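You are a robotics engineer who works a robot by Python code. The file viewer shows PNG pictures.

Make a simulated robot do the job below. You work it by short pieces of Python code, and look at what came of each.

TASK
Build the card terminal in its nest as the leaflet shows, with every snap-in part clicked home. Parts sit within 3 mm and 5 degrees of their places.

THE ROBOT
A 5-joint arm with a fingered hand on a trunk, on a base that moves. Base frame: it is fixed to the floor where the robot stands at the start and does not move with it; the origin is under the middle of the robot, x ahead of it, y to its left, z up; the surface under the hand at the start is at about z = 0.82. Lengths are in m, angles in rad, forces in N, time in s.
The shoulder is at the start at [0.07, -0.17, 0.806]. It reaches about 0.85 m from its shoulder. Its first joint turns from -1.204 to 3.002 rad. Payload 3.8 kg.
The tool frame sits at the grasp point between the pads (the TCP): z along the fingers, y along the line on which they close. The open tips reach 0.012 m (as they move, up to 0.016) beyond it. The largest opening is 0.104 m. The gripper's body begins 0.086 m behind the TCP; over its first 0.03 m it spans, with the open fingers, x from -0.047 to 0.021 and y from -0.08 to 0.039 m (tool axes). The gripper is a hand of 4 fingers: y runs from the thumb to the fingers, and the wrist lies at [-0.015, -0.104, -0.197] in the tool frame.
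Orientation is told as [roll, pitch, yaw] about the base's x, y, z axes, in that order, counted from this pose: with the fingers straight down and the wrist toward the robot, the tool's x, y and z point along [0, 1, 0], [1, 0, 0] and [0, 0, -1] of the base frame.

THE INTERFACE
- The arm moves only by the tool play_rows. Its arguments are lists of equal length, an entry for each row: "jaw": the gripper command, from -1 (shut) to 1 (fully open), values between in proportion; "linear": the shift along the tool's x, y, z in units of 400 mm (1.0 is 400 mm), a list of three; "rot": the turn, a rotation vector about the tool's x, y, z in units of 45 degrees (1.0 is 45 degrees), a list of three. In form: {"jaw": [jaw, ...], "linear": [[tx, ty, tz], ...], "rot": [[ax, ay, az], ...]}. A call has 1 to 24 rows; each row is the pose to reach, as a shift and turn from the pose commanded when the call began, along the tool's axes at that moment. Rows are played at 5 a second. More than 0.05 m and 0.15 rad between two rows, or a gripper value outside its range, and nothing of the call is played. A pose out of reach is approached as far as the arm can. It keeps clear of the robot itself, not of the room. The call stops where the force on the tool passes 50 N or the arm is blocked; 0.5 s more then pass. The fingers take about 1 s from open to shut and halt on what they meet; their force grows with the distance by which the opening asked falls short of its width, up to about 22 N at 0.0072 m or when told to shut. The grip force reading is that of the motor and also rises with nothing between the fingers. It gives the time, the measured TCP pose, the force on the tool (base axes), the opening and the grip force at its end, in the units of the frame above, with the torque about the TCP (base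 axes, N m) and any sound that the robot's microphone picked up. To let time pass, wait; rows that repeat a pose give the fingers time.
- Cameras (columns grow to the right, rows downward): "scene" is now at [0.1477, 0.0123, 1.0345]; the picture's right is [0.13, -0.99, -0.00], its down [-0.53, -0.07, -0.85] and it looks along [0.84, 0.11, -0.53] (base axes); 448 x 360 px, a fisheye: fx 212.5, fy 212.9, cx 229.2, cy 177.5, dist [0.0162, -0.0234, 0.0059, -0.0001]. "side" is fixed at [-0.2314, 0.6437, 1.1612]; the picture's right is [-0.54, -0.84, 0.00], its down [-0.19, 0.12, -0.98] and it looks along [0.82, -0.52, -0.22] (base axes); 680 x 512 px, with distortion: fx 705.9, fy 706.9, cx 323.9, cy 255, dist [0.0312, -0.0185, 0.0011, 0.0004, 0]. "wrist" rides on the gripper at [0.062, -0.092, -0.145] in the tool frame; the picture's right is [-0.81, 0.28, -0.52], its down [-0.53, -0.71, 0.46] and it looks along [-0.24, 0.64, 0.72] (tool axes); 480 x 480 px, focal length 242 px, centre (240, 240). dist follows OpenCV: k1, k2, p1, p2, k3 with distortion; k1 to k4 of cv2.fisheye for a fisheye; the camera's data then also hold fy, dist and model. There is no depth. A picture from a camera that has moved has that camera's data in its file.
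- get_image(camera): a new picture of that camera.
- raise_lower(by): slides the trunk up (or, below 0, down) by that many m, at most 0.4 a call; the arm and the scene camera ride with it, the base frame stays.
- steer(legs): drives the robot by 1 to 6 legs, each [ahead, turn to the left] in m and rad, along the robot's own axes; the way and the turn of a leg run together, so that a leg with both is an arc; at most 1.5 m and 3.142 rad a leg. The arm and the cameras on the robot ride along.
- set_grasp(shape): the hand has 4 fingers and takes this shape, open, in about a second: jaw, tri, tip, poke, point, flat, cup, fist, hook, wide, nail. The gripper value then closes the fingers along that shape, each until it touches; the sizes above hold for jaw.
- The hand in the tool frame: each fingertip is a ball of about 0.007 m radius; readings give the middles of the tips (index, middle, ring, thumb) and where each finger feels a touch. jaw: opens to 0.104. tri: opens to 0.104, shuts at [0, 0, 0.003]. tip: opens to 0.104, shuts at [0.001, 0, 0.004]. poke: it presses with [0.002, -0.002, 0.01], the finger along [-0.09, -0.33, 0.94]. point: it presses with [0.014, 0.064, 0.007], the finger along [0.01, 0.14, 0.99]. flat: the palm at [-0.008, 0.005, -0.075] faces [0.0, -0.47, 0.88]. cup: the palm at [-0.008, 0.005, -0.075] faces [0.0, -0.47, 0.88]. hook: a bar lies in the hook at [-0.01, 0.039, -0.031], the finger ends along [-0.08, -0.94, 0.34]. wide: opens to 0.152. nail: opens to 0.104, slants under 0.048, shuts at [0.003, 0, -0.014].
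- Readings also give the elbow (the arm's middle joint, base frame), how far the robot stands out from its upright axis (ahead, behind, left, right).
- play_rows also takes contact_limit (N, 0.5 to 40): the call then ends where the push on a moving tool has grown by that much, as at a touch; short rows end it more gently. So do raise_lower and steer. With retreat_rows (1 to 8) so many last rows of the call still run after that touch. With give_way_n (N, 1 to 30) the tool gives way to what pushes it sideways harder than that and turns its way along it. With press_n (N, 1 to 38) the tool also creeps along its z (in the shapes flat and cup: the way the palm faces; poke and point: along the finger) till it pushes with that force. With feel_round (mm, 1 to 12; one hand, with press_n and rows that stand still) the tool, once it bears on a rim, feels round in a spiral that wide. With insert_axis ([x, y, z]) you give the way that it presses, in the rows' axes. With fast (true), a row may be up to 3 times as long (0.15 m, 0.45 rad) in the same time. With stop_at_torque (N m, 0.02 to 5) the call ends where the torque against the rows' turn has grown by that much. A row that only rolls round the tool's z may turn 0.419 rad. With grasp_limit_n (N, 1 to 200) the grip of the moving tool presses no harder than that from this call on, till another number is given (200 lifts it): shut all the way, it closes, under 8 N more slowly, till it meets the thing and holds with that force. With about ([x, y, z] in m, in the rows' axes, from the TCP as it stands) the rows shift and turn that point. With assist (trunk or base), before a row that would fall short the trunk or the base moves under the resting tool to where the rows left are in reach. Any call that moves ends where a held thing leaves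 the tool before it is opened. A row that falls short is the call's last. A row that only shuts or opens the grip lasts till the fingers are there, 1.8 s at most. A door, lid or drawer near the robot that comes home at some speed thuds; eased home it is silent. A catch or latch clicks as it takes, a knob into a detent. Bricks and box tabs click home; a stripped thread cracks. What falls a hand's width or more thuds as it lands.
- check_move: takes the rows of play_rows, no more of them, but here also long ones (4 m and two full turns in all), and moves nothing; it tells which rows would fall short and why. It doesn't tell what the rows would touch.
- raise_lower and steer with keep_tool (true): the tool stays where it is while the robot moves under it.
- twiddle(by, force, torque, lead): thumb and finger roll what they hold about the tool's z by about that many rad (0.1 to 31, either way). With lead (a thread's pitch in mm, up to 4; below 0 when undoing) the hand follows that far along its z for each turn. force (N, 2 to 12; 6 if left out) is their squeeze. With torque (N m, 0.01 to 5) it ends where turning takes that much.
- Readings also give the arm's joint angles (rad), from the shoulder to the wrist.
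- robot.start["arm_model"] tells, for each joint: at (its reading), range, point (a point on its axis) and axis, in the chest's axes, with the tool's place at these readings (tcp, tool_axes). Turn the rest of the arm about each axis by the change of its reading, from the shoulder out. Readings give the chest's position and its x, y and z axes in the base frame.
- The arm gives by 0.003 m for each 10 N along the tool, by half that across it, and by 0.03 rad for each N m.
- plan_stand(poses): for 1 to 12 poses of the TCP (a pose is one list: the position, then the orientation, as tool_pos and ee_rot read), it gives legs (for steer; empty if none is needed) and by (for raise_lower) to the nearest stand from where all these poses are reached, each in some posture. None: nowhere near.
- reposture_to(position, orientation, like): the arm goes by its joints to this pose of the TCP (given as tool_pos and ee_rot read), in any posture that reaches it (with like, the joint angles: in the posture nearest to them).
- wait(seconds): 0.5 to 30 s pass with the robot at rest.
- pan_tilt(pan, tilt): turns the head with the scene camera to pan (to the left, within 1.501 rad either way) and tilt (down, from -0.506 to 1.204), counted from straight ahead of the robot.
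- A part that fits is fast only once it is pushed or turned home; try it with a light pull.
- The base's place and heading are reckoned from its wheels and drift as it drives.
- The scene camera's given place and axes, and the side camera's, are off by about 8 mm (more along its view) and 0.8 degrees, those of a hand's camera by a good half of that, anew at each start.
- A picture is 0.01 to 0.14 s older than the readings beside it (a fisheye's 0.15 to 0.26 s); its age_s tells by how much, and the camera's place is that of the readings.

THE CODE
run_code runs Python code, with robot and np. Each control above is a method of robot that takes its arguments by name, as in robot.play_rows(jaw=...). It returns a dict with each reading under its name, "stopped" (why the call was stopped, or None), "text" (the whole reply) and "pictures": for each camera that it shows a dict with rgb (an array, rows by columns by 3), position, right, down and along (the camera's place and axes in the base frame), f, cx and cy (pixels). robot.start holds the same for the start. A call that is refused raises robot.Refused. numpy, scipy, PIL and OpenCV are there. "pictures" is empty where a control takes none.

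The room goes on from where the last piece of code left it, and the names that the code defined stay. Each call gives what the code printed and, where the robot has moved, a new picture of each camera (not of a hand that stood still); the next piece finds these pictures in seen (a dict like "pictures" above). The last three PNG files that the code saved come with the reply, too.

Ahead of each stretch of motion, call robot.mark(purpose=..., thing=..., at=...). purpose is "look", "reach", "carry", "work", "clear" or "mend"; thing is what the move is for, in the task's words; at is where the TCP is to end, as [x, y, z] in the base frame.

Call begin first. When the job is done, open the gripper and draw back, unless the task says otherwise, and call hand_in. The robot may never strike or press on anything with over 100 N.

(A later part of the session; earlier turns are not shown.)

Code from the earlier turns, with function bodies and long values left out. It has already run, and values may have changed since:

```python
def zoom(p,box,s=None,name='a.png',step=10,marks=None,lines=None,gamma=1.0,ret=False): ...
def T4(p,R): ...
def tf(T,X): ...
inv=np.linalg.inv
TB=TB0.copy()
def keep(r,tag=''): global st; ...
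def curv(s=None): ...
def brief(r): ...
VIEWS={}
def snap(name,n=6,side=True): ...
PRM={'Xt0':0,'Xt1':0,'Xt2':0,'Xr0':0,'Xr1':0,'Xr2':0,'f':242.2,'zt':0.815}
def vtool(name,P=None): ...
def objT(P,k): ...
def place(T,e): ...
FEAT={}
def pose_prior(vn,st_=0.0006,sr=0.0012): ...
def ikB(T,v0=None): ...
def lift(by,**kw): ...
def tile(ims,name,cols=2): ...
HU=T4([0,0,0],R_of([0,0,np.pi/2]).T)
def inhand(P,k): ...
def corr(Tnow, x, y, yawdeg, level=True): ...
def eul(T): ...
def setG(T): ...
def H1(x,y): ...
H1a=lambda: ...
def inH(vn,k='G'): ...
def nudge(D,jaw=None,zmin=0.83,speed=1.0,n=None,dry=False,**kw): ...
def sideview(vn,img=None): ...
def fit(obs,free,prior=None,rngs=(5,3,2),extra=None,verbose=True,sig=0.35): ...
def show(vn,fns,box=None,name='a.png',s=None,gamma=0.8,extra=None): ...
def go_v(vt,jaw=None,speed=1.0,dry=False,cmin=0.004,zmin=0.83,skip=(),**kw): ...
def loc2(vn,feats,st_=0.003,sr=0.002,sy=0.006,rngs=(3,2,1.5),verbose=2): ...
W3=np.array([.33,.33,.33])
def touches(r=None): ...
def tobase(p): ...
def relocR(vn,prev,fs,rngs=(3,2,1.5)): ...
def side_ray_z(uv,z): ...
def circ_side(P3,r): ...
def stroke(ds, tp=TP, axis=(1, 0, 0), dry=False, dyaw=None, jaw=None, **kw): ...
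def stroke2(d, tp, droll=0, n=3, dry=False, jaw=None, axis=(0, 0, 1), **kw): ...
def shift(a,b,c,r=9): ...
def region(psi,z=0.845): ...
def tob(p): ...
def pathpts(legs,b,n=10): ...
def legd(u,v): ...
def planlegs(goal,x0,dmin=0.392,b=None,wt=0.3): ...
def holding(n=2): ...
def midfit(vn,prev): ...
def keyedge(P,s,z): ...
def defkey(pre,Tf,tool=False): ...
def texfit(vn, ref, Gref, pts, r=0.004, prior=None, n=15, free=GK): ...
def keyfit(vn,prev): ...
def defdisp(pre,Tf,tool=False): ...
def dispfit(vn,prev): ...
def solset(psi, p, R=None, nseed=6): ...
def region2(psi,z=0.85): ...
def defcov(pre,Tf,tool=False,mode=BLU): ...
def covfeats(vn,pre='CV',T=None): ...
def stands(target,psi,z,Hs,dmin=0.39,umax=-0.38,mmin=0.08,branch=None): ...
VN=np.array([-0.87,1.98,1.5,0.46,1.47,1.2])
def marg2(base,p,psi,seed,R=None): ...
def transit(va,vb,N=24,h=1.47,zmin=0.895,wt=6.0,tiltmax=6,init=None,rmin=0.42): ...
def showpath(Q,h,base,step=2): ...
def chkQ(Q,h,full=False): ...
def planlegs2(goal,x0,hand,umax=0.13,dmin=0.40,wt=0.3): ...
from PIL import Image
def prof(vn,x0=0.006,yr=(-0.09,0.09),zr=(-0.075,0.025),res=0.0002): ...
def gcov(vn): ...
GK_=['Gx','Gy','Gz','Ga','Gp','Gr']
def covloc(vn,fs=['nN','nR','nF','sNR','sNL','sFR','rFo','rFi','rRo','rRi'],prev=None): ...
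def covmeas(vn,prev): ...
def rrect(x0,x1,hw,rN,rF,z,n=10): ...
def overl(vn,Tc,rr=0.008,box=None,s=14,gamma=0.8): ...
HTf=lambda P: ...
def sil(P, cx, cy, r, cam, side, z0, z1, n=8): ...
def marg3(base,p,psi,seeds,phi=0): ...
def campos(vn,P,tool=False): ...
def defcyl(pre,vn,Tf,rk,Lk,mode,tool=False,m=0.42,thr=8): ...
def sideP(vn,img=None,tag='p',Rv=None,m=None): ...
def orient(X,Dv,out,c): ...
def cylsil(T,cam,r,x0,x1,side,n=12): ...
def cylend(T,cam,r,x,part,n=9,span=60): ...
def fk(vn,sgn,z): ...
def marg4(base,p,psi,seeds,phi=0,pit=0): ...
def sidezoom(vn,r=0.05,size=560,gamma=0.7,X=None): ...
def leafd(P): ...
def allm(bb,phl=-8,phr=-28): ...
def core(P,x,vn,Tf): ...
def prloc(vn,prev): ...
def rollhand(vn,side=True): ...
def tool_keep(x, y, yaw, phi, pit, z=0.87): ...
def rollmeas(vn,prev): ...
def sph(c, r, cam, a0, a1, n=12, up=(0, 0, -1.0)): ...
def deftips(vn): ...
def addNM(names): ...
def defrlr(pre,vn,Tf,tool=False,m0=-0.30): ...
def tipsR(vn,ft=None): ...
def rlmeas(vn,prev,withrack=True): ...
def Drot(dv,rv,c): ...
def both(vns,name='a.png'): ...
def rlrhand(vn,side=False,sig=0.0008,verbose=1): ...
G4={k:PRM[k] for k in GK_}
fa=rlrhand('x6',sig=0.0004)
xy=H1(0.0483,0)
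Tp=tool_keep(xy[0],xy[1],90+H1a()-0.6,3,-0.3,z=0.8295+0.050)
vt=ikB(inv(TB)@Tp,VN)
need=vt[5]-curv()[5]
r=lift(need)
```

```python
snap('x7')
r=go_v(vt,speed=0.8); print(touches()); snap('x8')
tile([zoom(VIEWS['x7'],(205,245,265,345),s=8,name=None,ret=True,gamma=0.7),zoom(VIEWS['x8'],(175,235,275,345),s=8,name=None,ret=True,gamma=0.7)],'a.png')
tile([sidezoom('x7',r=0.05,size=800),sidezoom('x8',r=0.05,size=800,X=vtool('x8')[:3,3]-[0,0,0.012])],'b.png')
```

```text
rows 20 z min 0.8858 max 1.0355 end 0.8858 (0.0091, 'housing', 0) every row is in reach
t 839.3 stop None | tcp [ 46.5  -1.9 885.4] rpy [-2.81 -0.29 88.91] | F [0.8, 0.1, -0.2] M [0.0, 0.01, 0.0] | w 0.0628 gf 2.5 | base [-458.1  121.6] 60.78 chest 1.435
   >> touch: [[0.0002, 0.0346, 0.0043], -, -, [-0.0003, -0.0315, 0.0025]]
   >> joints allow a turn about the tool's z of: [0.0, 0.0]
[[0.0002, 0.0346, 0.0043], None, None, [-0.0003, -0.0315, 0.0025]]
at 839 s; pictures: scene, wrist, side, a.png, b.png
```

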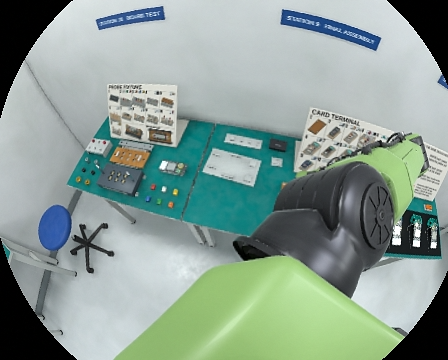

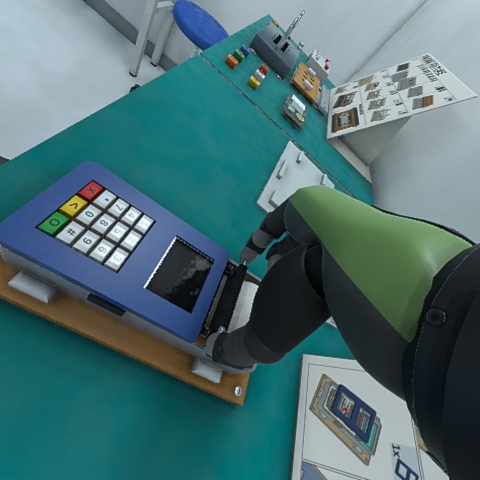

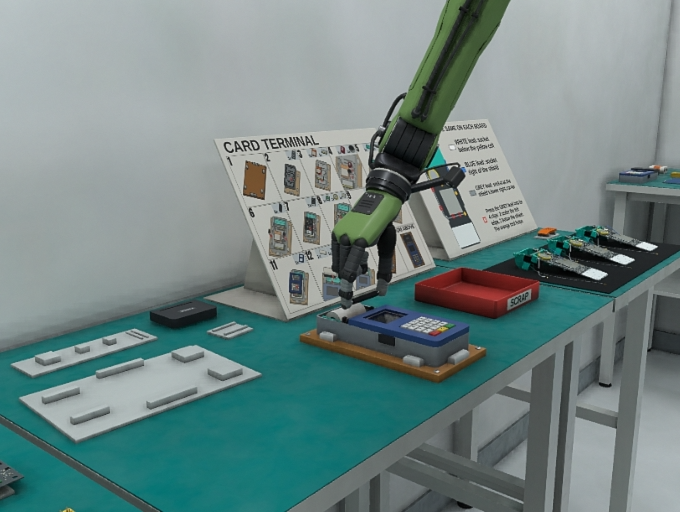

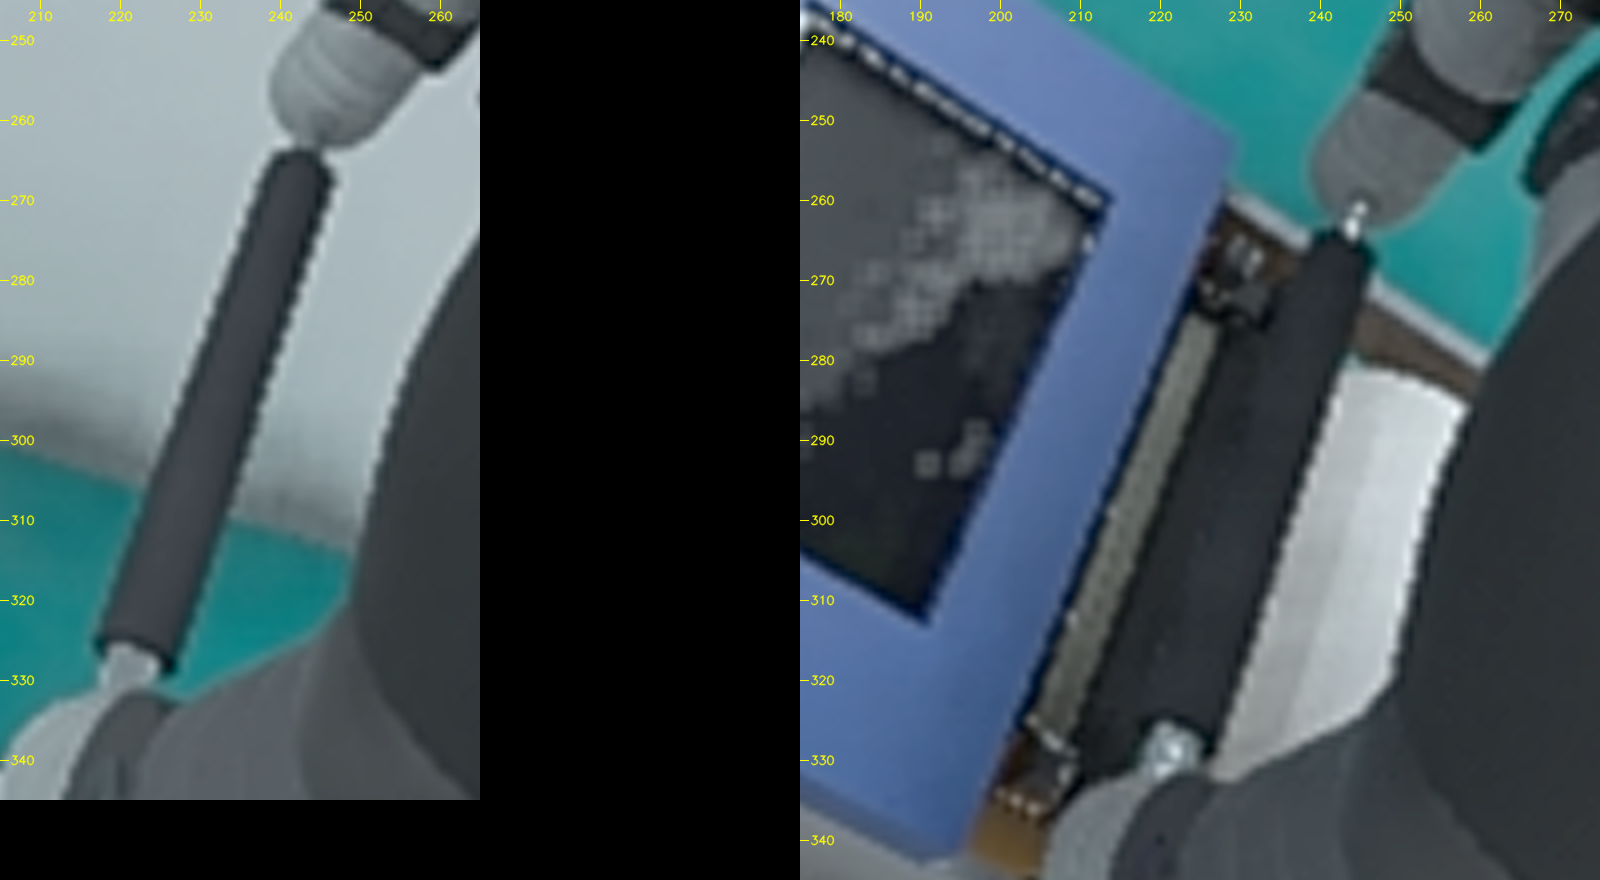

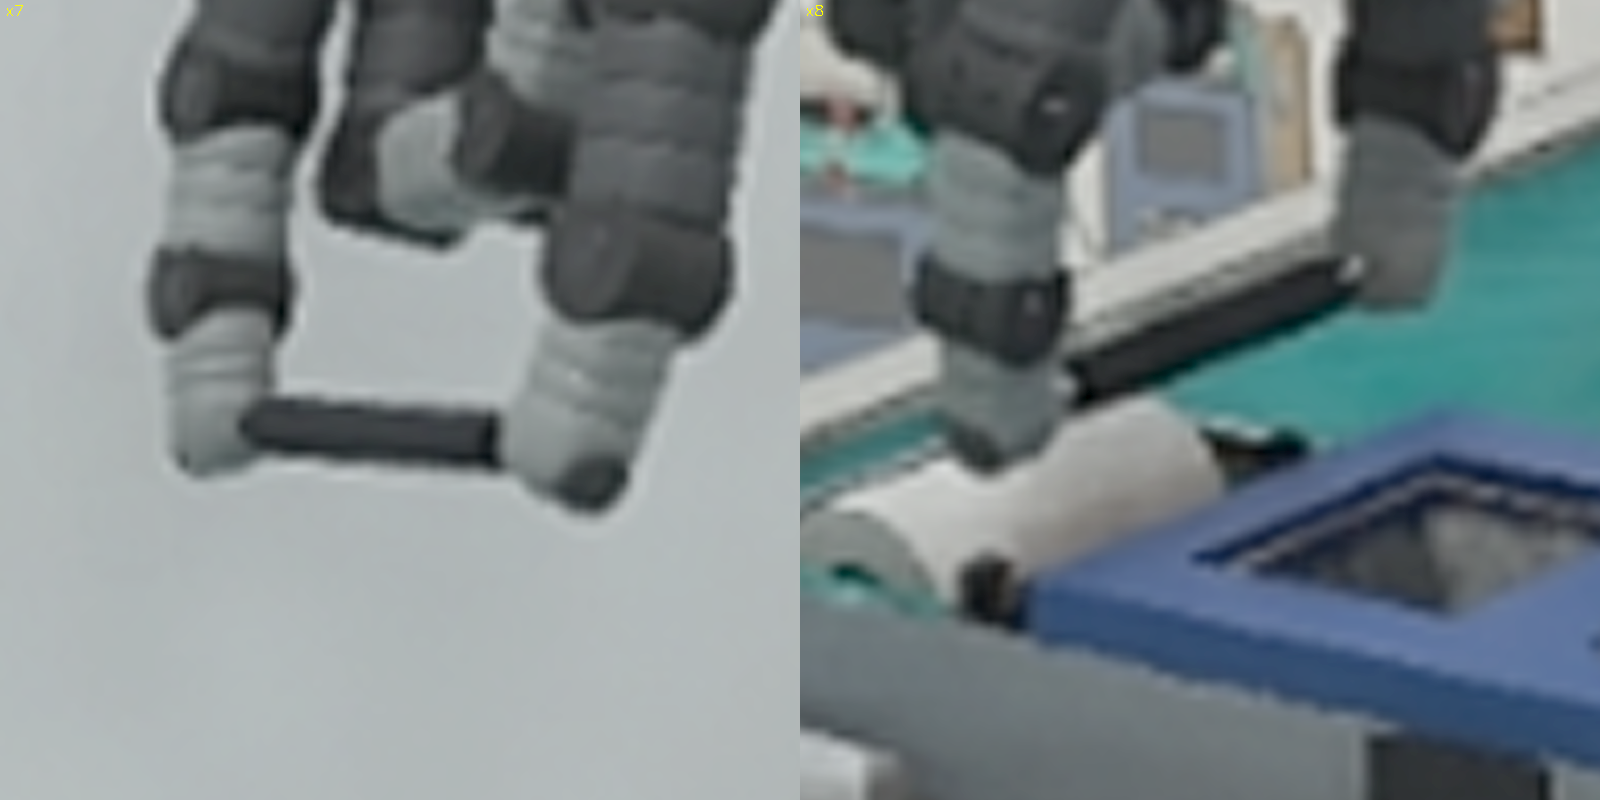

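```python
HF2=['nRt','nRb','sFR','hbR','C1tL','C1tN','C1TR','C1KN','C1KR','C1DR']
RLM=np.array([[x,y,z] for x in (-0.033,0.033) for y in (-0.004,0.004) for z in (-0.004,0.004)])
def rlrfeat(vn,both_=True):
    Tf=lambda P: inhand(P,'G'); fa=defrlr('gq',vn,Tf,tool=True,m0=-0.42); cam=campos(vn,PRM,True)
    FEAT['gqp'+vn]=((lambda P: cylend(Tf(P),cam,P['RLr_'],P['RLL']/2,1,n=5,span=35)),-np.array(W3),6,'tool')
    def pinroot(P):
        T=Tf(P); X,Dv=cylend(np.eye(4),tf(inv(T),cam),P['RPr_'],-P['RLL']/2,1,n=5,span=40); return place(T,(X,Dv))
    FEAT['gqm'+vn]=(pinroot,-np.array(W3),6,'tool'); fa+=['gqp'+vn,'gqm'+vn]; addNM(fa); return fa
PRM.update(Gy=0.002)
fa7=rlrfeat('x7'); kk=['Gx','Gy','Gz','Ga','Gp']
pr={k:(PRM[k],0.001 if k[1] in 'xyz' else 0.015) for k in kk}; pr.update(RLr_=(0.004,0.0003),RLL=(0.054,0.001))
fit([('x7',f) for f in fa7],list(pr),pr,rngs=(2.5,1.5,1.2)); im7=show('x7',fa7,box=(205,245,265,345),s=8,name=None)
loc2('x8',HF2,st_=0.003,sr=0.003,sy=0.008,rngs=(5,3,2,1.5))
fa8=rlrfeat('x8'); sv=sideview('x8'); fs8=rlrfeat(sv)
tile([im7,show('x8',fa8,box=(205,245,265,345),s=8,name=None),show(sv,fs8,box=(160,195,240,250),s=8,name=None)],'a.png',cols=3)
```

```text
x7:gqax7 16/16 0.09 | x7:gqbx7 16/16 0.07 | x7:gqpx7 5/5 0.12 | x7:gqmx7 5/5 0.09
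Gx=-0.11(0.33)  Gy=1.44(0.47)  Gz=-6.46(0.80)  Ga=89.68(0.41)  Gp=0.13(0.75)  RLr_=3.86(0.08)  RLL=54.29(0.52)
x8:nRt 22/30 0.19 | x8:nRb 26/30 0.32 | x8:sFR 10/10 0.67 | x8:hbR 25/26 0.41 | x8:C1tL 24/24 0.09 | x8:C1tN 14/14 0.24 | x8:C1TR 24/24 0.16 | x8:C1KN 10/10 0.46 | x8:C1KR 10/10 0.76 | x8:C1DR 10/10 0.25
x8.t0=0.51(0.18)  x8.t1=-2.26(0.11)  x8.t2=-1.00(0.24)  x8.r0=0.16(0.09)  x8.r1=-0.07(0.14)  x8.r2=0.68(0.06)
at 839 s; pictures: a.png
```

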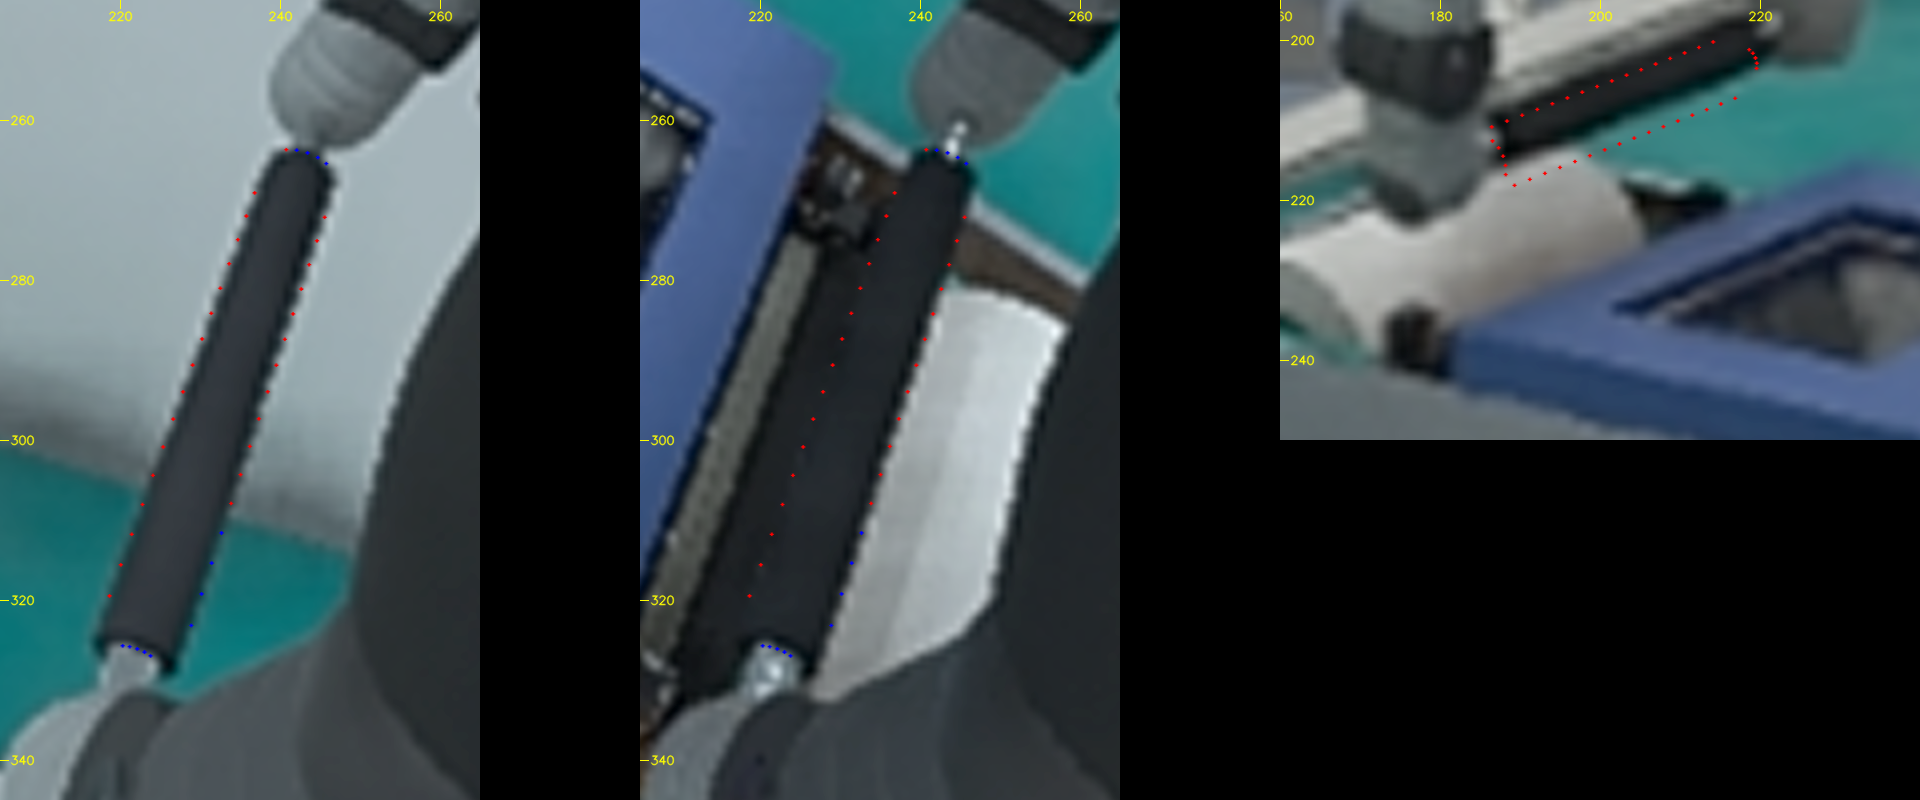

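```python
import inspect
kk=['Gx','Gy','Gz','Ga','Gp']
print({k:PRM[k] for k in kk})
PRM['Gz']=-0.0045
obs=[('x8',f) for f in fa8[1:]]+[('x8s',f) for f in fs8[:2]]
M=fit(obs,kk,{k:(PRM[k],0.002 if k[1] in 'xyz' else 0.02) for k in kk},rngs=(3,2,1.5))
Tc=inH('x8')
```

```text
{'Gx': np.float64(-0.00010732634039257087), 'Gy': np.float64(0.001442250188637435), 'Gz': np.float64(-0.006459066235998157), 'Ga': np.float64(1.5652624981534855), 'Gp': np.float64(0.0023132533617285403)}
x8:gqbx8 0/16 0.00 | x8:gqpx8 5/5 0.37 | x8:gqmx8 5/5 0.31 | x8s:gqax8s 16/16 0.08 | x8s:gqbx8s 16/16 0.14
Gx=-0.29(0.76)  Gy=0.01(0.38)  Gz=-3.84(0.45)  Ga=88.85(0.76)  Gp=1.03(0.51)
part in housing frame [47.   -3.77 51.1 ] mm [-2.86  0.52 88.82] deg
at 839 s; pictures: none, as the robot has not moved
```

```python
o1=show('x8',fa8+['sFR','hbR','C1tN','C1tL'],box=(130,150,400,400),s=3.4,name=None)
o2=show('x8s',fs8,box=None,s=None,name=None)
print(o1.shape,o2.shape)
Image.fromarray(o1).save('a.png'); Image.fromarray(o2).save('b.png')
Image.fromarray(sidezoom('x8',0.07,1100)).save('c.png')
```

```text
(850, 918, 3) (480, 630, 3)
at 839 s; pictures: a.png, b.png, c.png
```

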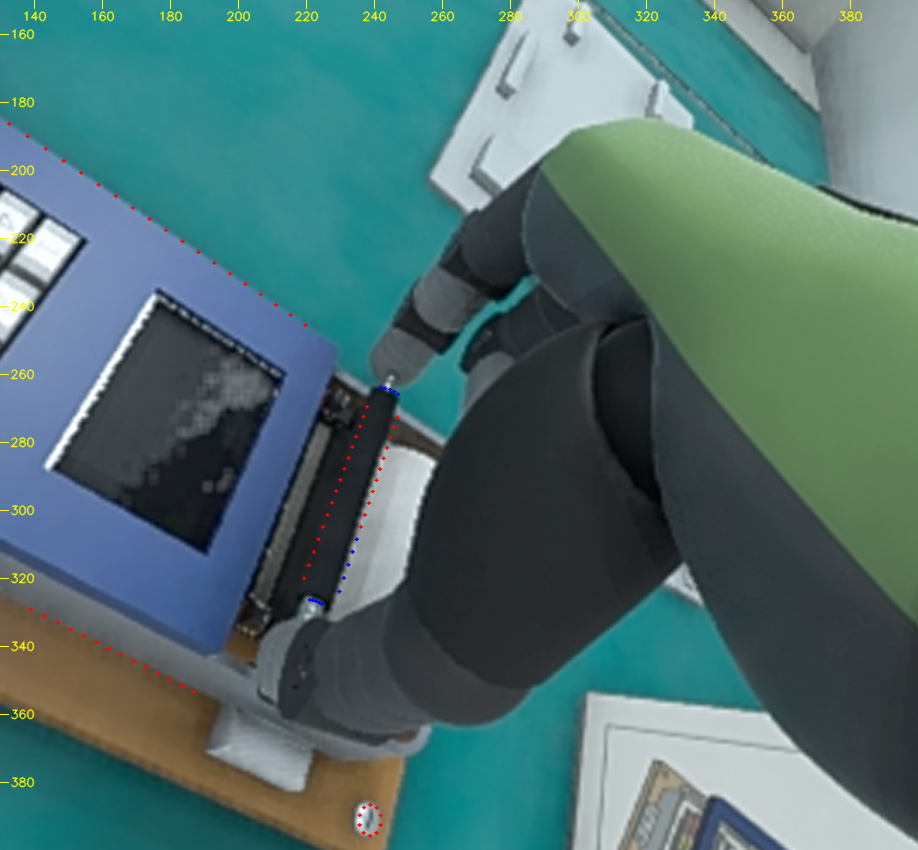

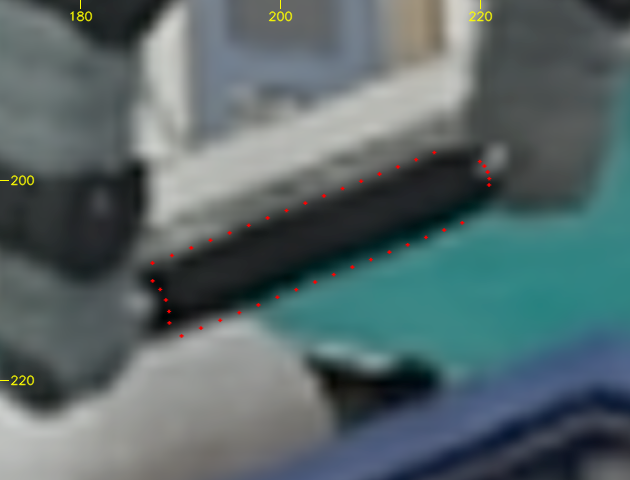

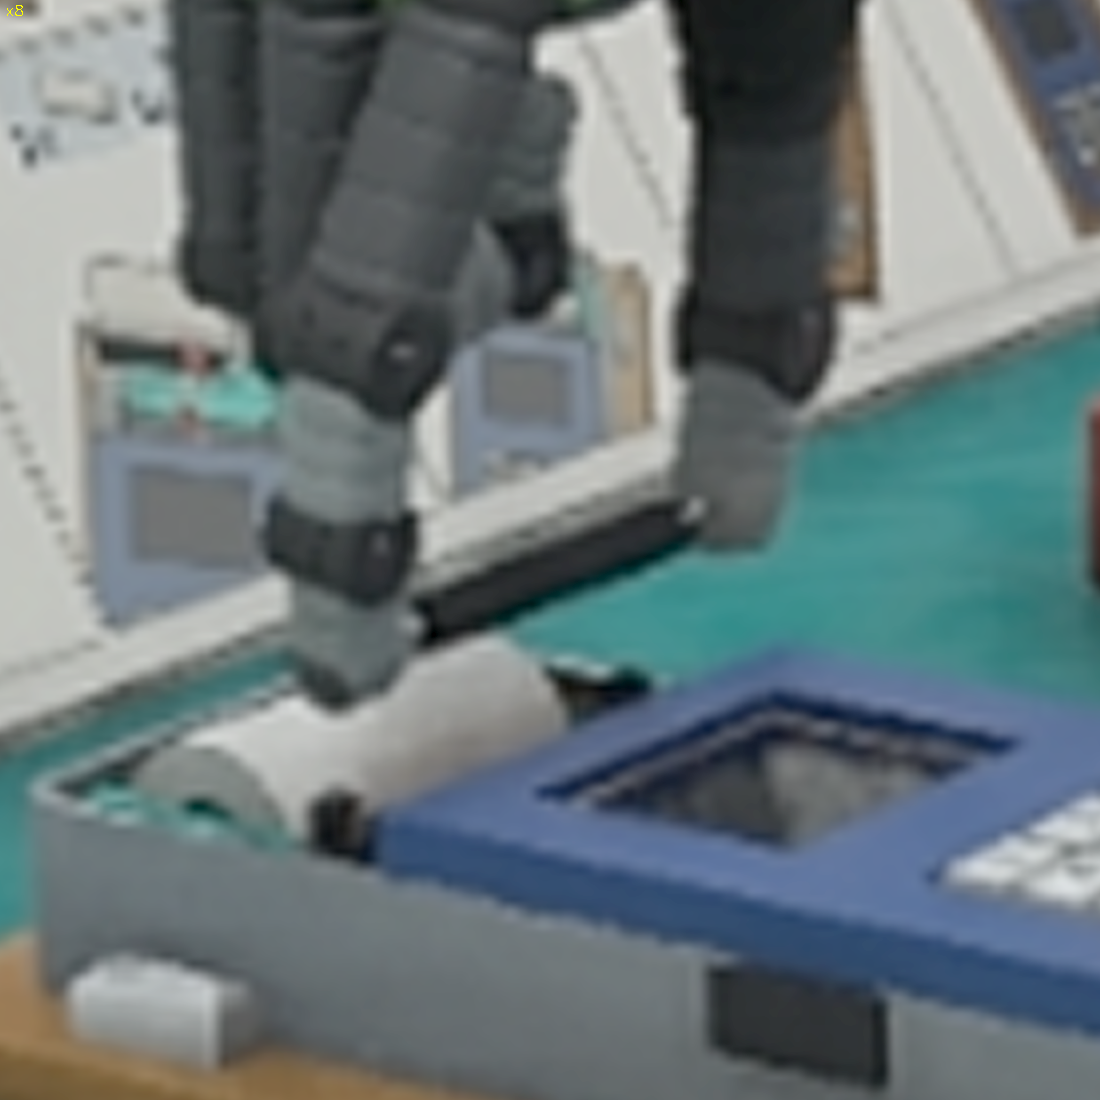

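```python
obs=[('x8',f) for f in fa8]+[('x8s',f) for f in fs8[:2]]
M=fit(obs,kk,{k:(PRM[k],0.002 if k[1] in 'xyz' else 0.02) for k in kk},rngs=(3,2,1.5))
Tc=inH('x8')
o1=show('x8',fa8,box=(190,240,280,350),s=9,name='a.png',gamma=0.55)
o2=show('x8s',fs8,box=(175,185,235,225),s=18,name='b.png',gamma=0.6)
zoom(VIEWS['x8'],(190,240,280,350),9,'c.png',20,gamma=0.55)
```

```text
x8:gqax8 16/16 0.15 | x8:gqbx8 0/16 0.00 | x8:gqpx8 5/5 0.40 | x8:gqmx8 5/5 0.20 | x8s:gqax8s 16/16 0.12 | x8s:gqbx8s 16/16 0.19
Gx=-1.30(0.18)  Gy=-0.35(0.22)  Gz=-3.28(0.19)  Ga=88.88(0.47)  Gp=1.45(0.46)
part in housing frame [45.96 -4.13 51.61] mm [-2.86  0.95 88.83] deg
at 839 s; pictures: a.png, b.png, c.png
```

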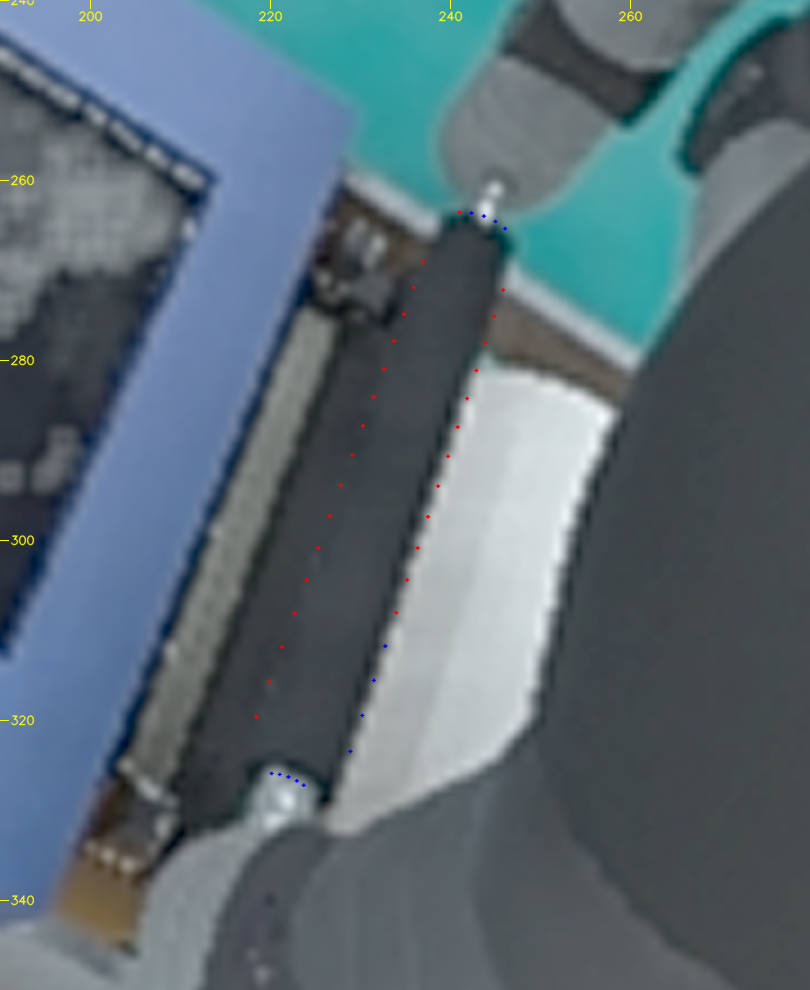

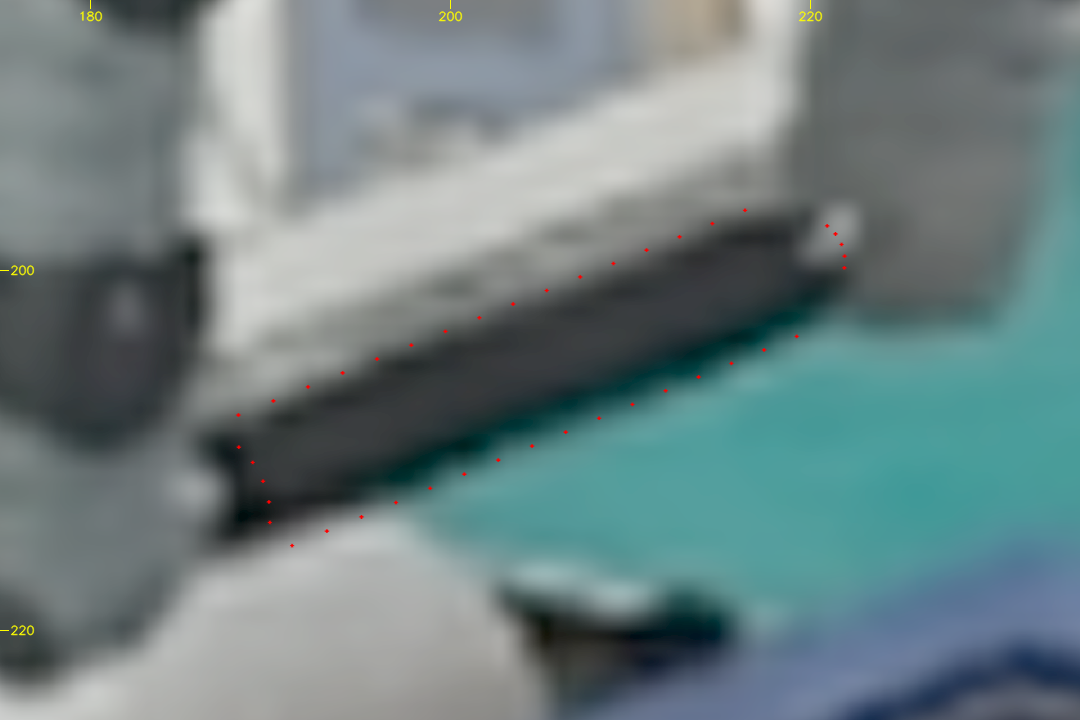

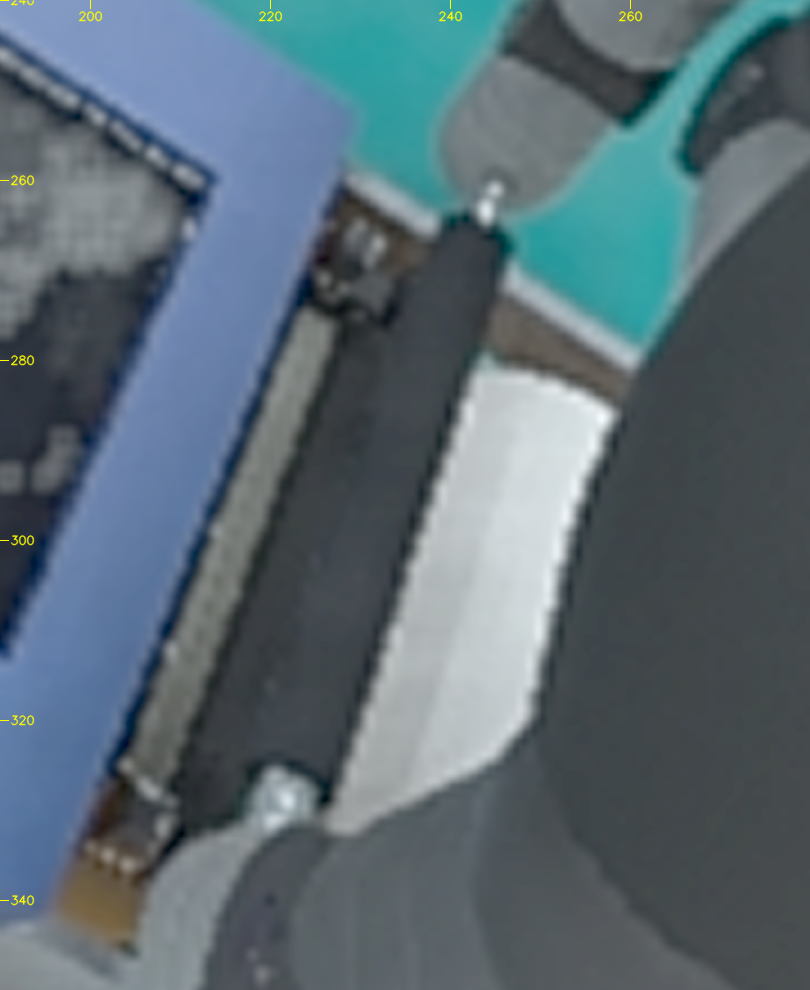

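```python
sf=[k for k in FEAT if k.startswith('C1')]; print(sf)
print([k for k in FEAT if k.startswith('R1') or k.startswith('r')][:60])
fs=[k for k in sf if len(k)<=5]
show('x8s',fs+['hbL'] if 'hbL' in FEAT else fs,box=(140,170,330,290),s=8,name='a.png',gamma=0.7)
print([k for k in PRM if k.startswith('S') or k.startswith('s')][:60])
```

```text
['C1top', 'C1b', 'C1tF', 'C1TF', 'C1bF', 'C1kF', 'C1dF', 'C1tL', 'C1TL', 'C1bL', 'C1kL', 'C1dL', 'C1tN', 'C1TN', 'C1bN', 'C1kN', 'C1dN', 'C1tR', 'C1TR', 'C1bR', 'C1kR', 'C1dR', 'C1KF', 'C1DF', 'C1KL', 'C1DL', 'C1KN', 'C1DN', 'C1KR', 'C1DR']
['rim0', 'rimG', 'rim0i', 'rim0o', 'rimGi', 'rimGo', 'rim1i', 'rim1o', 'rim1', 'rim1LF', 'R1lab', 'R1t', 'R1tF', 'R1bL', 'rLi', 'rLo', 'rRi', 'rRo', 'rNi', 'rNo', 'rFi', 'rFo', 'ribN', 'ribR', 'rRo2', 'rRi2', 'rlar12', 'rlbr12', 'rlpr12', 'rlmr12', 'rlar1', 'rlbr1', 'rlpr1', 'rlmr1', 'rlau1', 'rlbu1', 'rlpu1', 'rlmu1', 'rlat1', 'rlbt1', 'rlpt1', 'rlmt1', 'rlanowp', 'rlbnowp', 'rlpnowp', 'rlmnowp', 'r1aw11', 'r1bw11', 'r1pw11', 'r1mw11', 'r1aw11s', 'r1bw11s', 'r1pw11s', 'r1mw11s', 'rlax0', 'rlbx0', 'rlpx0', 'rlmx0', 'rlax0p', 'rlbx0p']
['SX', 'SY', 'SR', 'S1x', 'S1y', 'S1h', 'S0x', 'S0y', 'S0h', 'S2x', 'S2y', 'S2h', 'S3x', 'S3y', 'S3h', 'S4x', 'S4y', 'S4h', 'S1z', 'S1a', 'S1p', 'S1r', 'S6x', 'S6y', 'S6h', 'S7x', 'S7y', 'S7h', 'S9x', 'S9y', 'S9h', 'S10x', 'S10y', 'S10h', 'S11x', 'S11y', 'S11h', 'S13x', 'S13y', 'S13h', 'S14x', 'S14y', 'S14h', 'S15x', 'S15y', 'S15h', 'S16x', 'S16y', 'S16h', 'S17x', 'S17y', 'S17h', 'S18x', 'S18y', 'S18h', 'S19x', 'S19y', 'S19h', 's0.t0', 's0.t1']
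at 839 s; pictures: a.png
```

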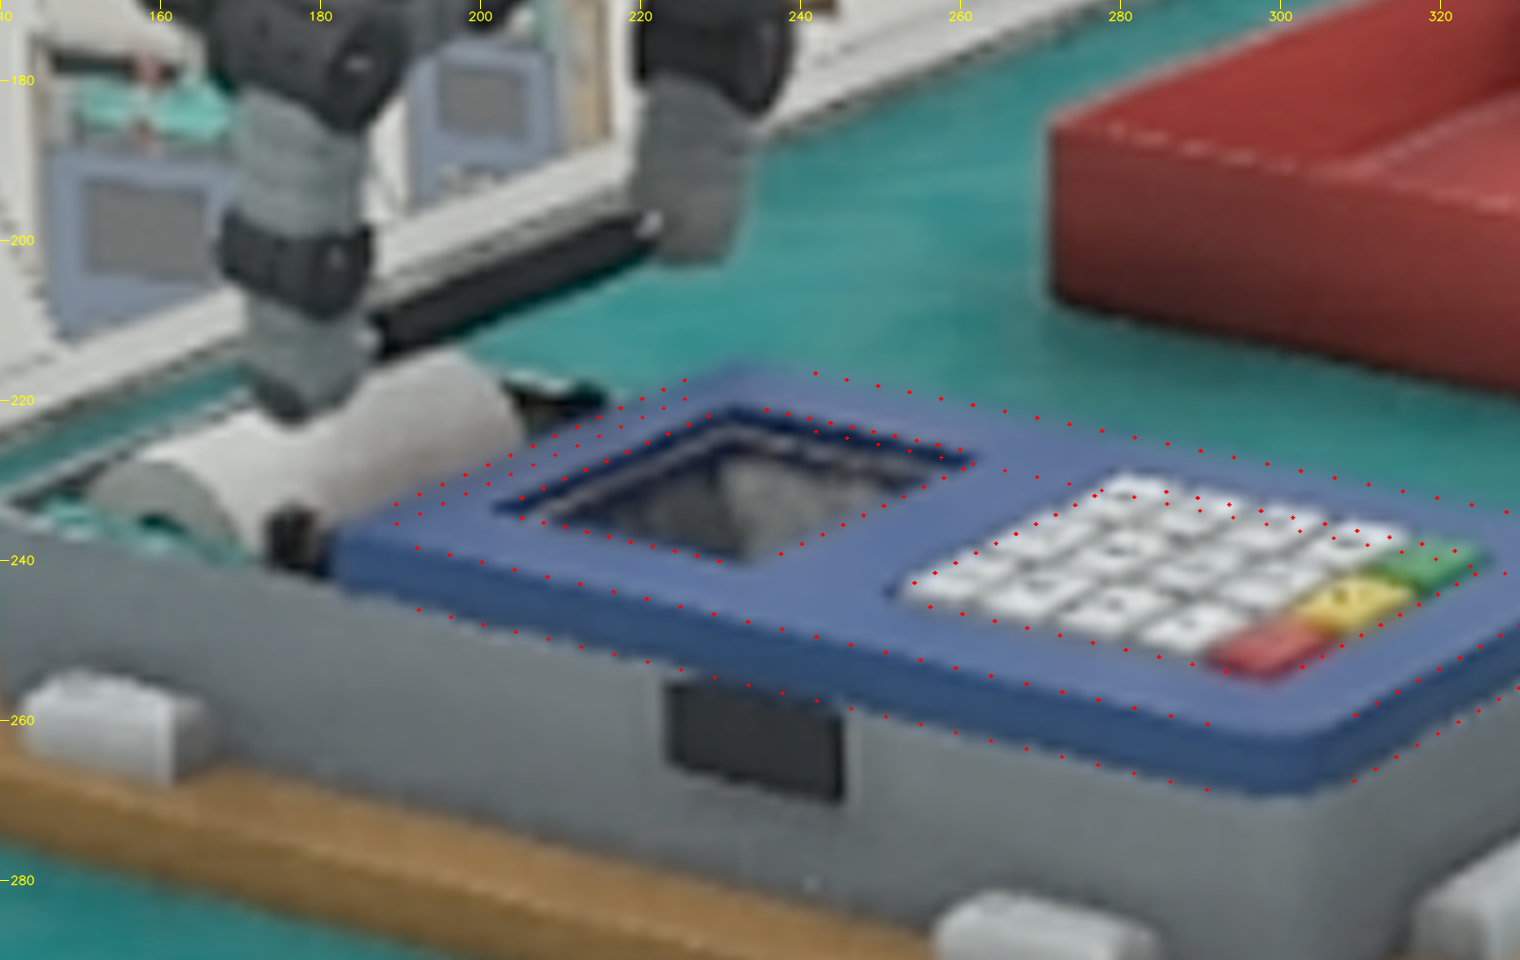

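```python
def rlrside(vs,Tf=None,tool=True):
    Tf=Tf or (lambda P: inhand(P,'G')); cam=campos(vs,PRM,tool); ex=('tool',) if tool else ()
    def pinroot(P):
        T=Tf(P); X,Dv=cylend(np.eye(4),tf(inv(T),cam),P['RPr_'],P['RLL']/2,1,n=5,span=40); return place(T,(X,Dv))
    FEAT['gsp'+vs]=(pinroot,-np.array(W3),6)+ex
    FEAT['gsm'+vs]=((lambda P: cylend(Tf(P),cam,P['RLr_'],-P['RLL']/2,1,n=5,span=35)),-np.array(W3),6)+ex
    addNM(['gsp'+vs,'gsm'+vs]); return ['gsp'+vs,'gsm'+vs]
fe=rlrside('x8s')
vp=pose_prior('x8',0.003,0.002); vp['x8.r2']=(0,0.006)
pr={k:(PRM[k],0.002 if k[1] in 'xyz' else 0.02) for k in kk}; pr.update(vp)
obs=[('x8',f) for f in fa8+HF2]+[('x8s',f) for f in fs8[:2]+fe]
M=fit(obs,list(pr),pr,rngs=(2.5,2,1.5),verbose=2)
Tc=inH('x8')
o2=show('x8s',fs8[:2]+fe,box=(175,185,235,225),s=18,name='b.png',gamma=0.6)
o1=show('x8',fa8,box=(190,240,280,350),s=9,name='a.png',gamma=0.55)
```

```text
x8:gqax8 16/16 0.21 | x8:gqbx8 0/16 0.00 | x8:gqpx8 5/5 0.30 | x8:gqmx8 5/5 0.12 | x8:nRt 22/30 0.21 | x8:nRb 26/30 0.35 | x8:sFR 10/10 0.50 | x8:hbR 25/26 0.41 | x8:C1tL 24/24 0.19 | x8:C1tN 14/14 0.29 | x8:C1TR 24/24 0.20 | x8:C1KN 10/10 0.38 | x8:C1KR 10/10 0.69 | x8:C1DR 10/10 0.31 | x8s:gqax8s 16/16 0.12 | x8s:gqbx8s 16/16 0.21 | x8s:gspx8s 5/5 0.64 | x8s:gsmx8s 1/5 0.48
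Gx=-1.02(0.18)  Gy=-0.06(0.22)  Gz=-3.76(0.29)  Ga=88.72(0.45)  Gp=1.50(0.44)  x8.t0=0.67(0.14)  x8.t1=-2.29(0.10)  x8.t2=-0.81(0.19)  x8.r0=0.12(0.08)  x8.r1=-0.04(0.10)  x8.r2=0.69(0.05)
part in housing frame [46.42 -3.86 51.34] mm [-2.83  1.03 88.68] deg
at 839 s; pictures: b.png, a.png
```

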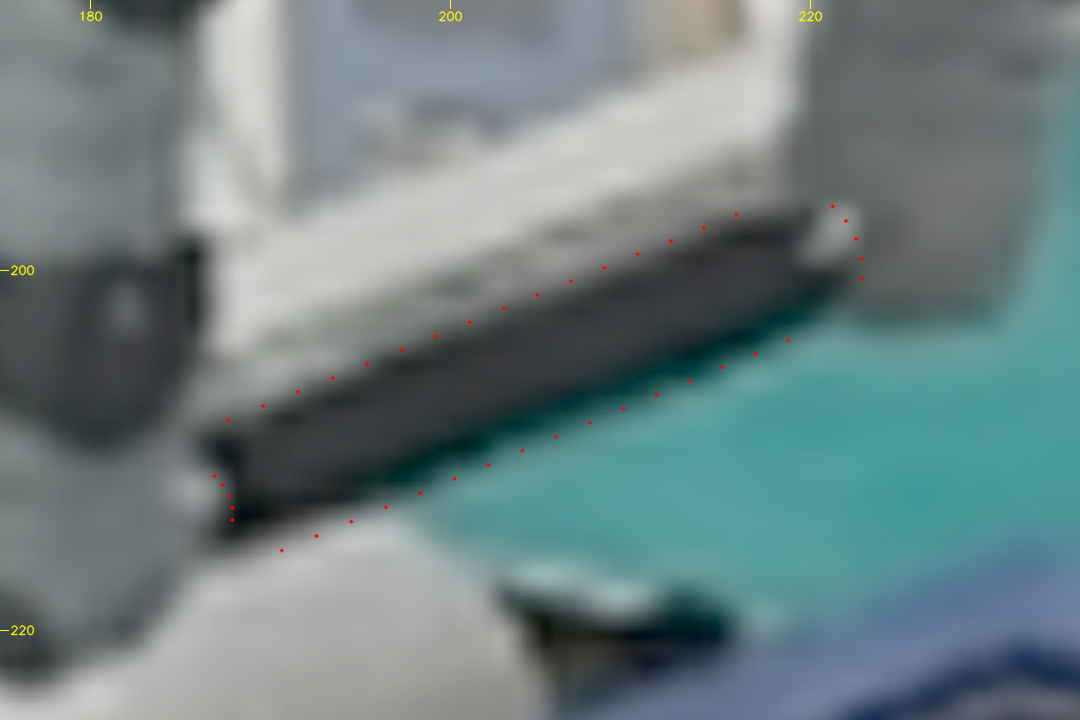

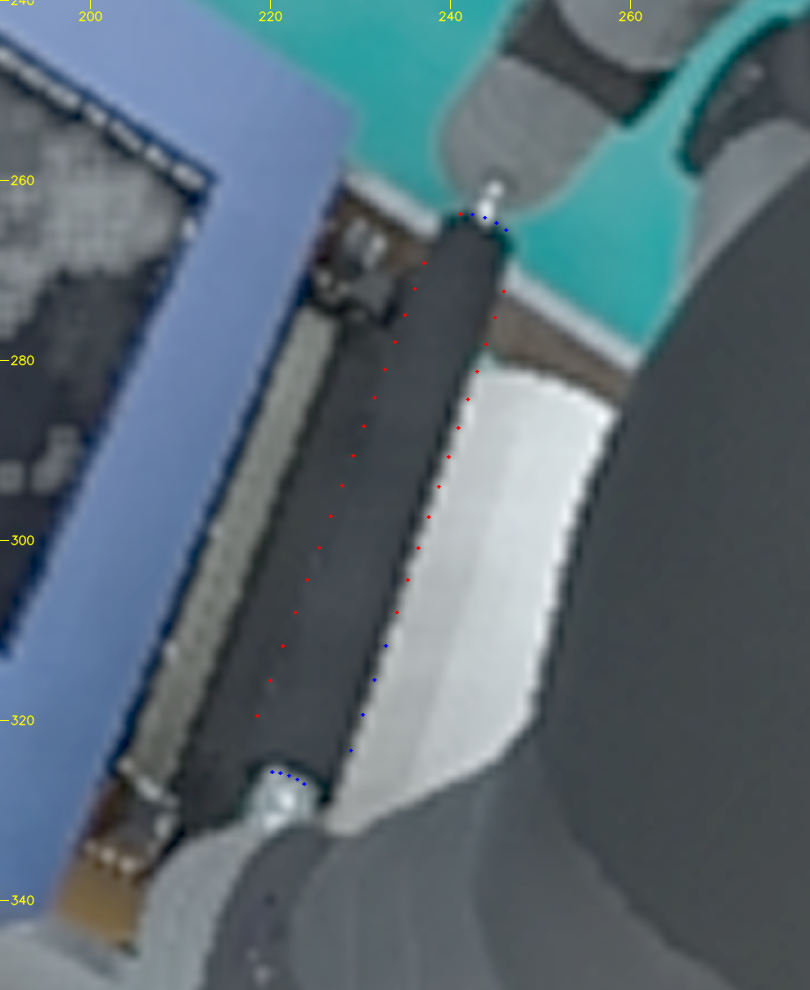

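```python
PRM.update(Gx=-0.0007,Gy=0.00055,Gz=-0.0047,Ga=np.radians(89.2),Gp=np.radians(0.8))
Tc=inH('x8')
D=corr(Tc,*H1(0.0483,0),90+H1a(),level=False)
dz=nudge(D,dry=True); print(dz)
```

```text
part in housing frame [46.78 -3.25 50.42] mm [-2.84  0.36 89.2 ] deg
nudge mm [1.51 3.25 2.3 ] chest off -0.3
0.0023029829011851355
at 839 s; pictures: scene, wrist, side
```

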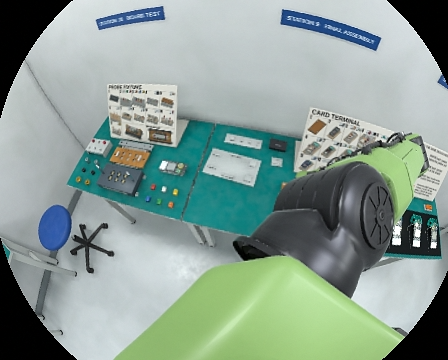

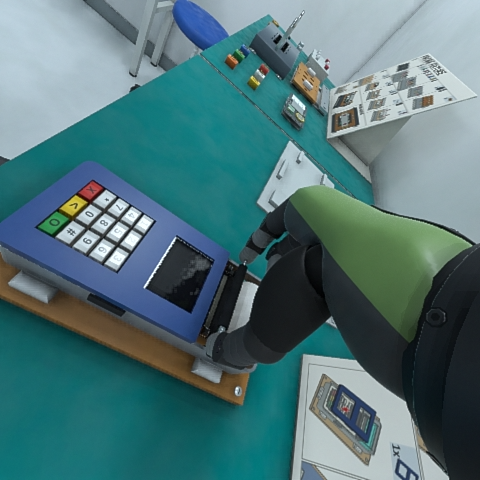

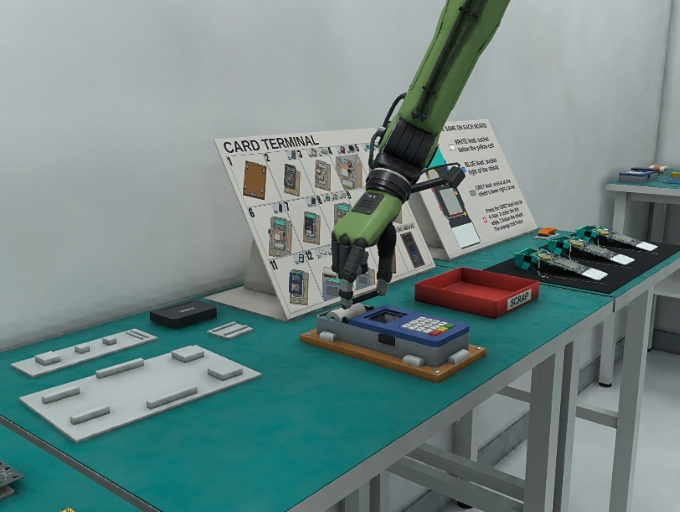

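```python
xy=H1(0.0483,0); robot.mark(purpose="carry",thing="platen roller",at=[float(v) for v in (inv(TB)@np.array([xy[0],xy[1],0.869,1]))[:3]])
r=nudge(D)
r=lift(-0.0135,contact_limit=1.5); print(r['stopped']); touches()
snap('x9'); sideview('x9'); relocR('x9','x8',HF2)
fa9=rlrfeat('x9'); fs9=rlrfeat('x9s'); fe9=rlrside('x9s')
Tc=inH('x9')
o1=show('x9',fa9,box=(180,235,280,355),s=8,name='a.png',gamma=0.55)
o2=show('x9s',fs9[:2]+fe9,box=(160,190,240,250),s=14,name='b.png',gamma=0.6)
```

```text
nudge mm [1.51 3.25 2.3 ] chest off -0.3
t 839.8 stop None | tcp [ 49.1   0.3 887.3] rpy [-2.81 -0.34 89.65] | F [-0.1, -0.1, -0.6] M [0.0, 0.01, 0.02] | w 0.0628 gf 3.0 | base [-458.1  121.5] 60.79 chest 1.435
   >> touch: [[0.0002, 0.0337, 0.0032], -, -, [-0.0003, -0.0316, 0.0033]]
   >> joints allow a turn about the tool's z of: [0.0, 0.0]
t 841.2 stop None | tcp [ 47.5  -0.2 874.4] rpy [-2.98 -0.23 89.54] | F [-0.5, 0.4, 0.0] M [-0.01, -0.02, -0.02] | w 0.0628 gf 2.3 | base [-458.2  121.4] 60.79 chest 1.4204
   >> touch: [[0.0008, 0.0338, 0.0039], -, -, [0.0006, -0.0333, 0.0034]]
None
x9:nRt 21/30 0.25 | x9:nRb 25/30 0.34 | x9:sFR 10/10 0.56 | x9:hbR 24/26 0.48 | x9:C1tL 24/24 0.09 | x9:C1tN 13/14 0.30 | x9:C1TR 23/24 0.14 | x9:C1KN 10/10 0.47 | x9:C1KR 10/10 0.86 | x9:C1DR 10/10 0.26
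x9.t0=1.25(0.14)  x9.t1=-1.08(0.09)  x9.t2=-1.24(0.20)  x9.r0=0.21(0.08)  x9.r1=-0.02(0.10)  x9.r2=0.74(0.05)
part in housing frame [48.33 -0.36 38.98] mm [-3.    0.32 89.87] deg
at 841 s; pictures: scene, wrist, side, a.png, b.png
```

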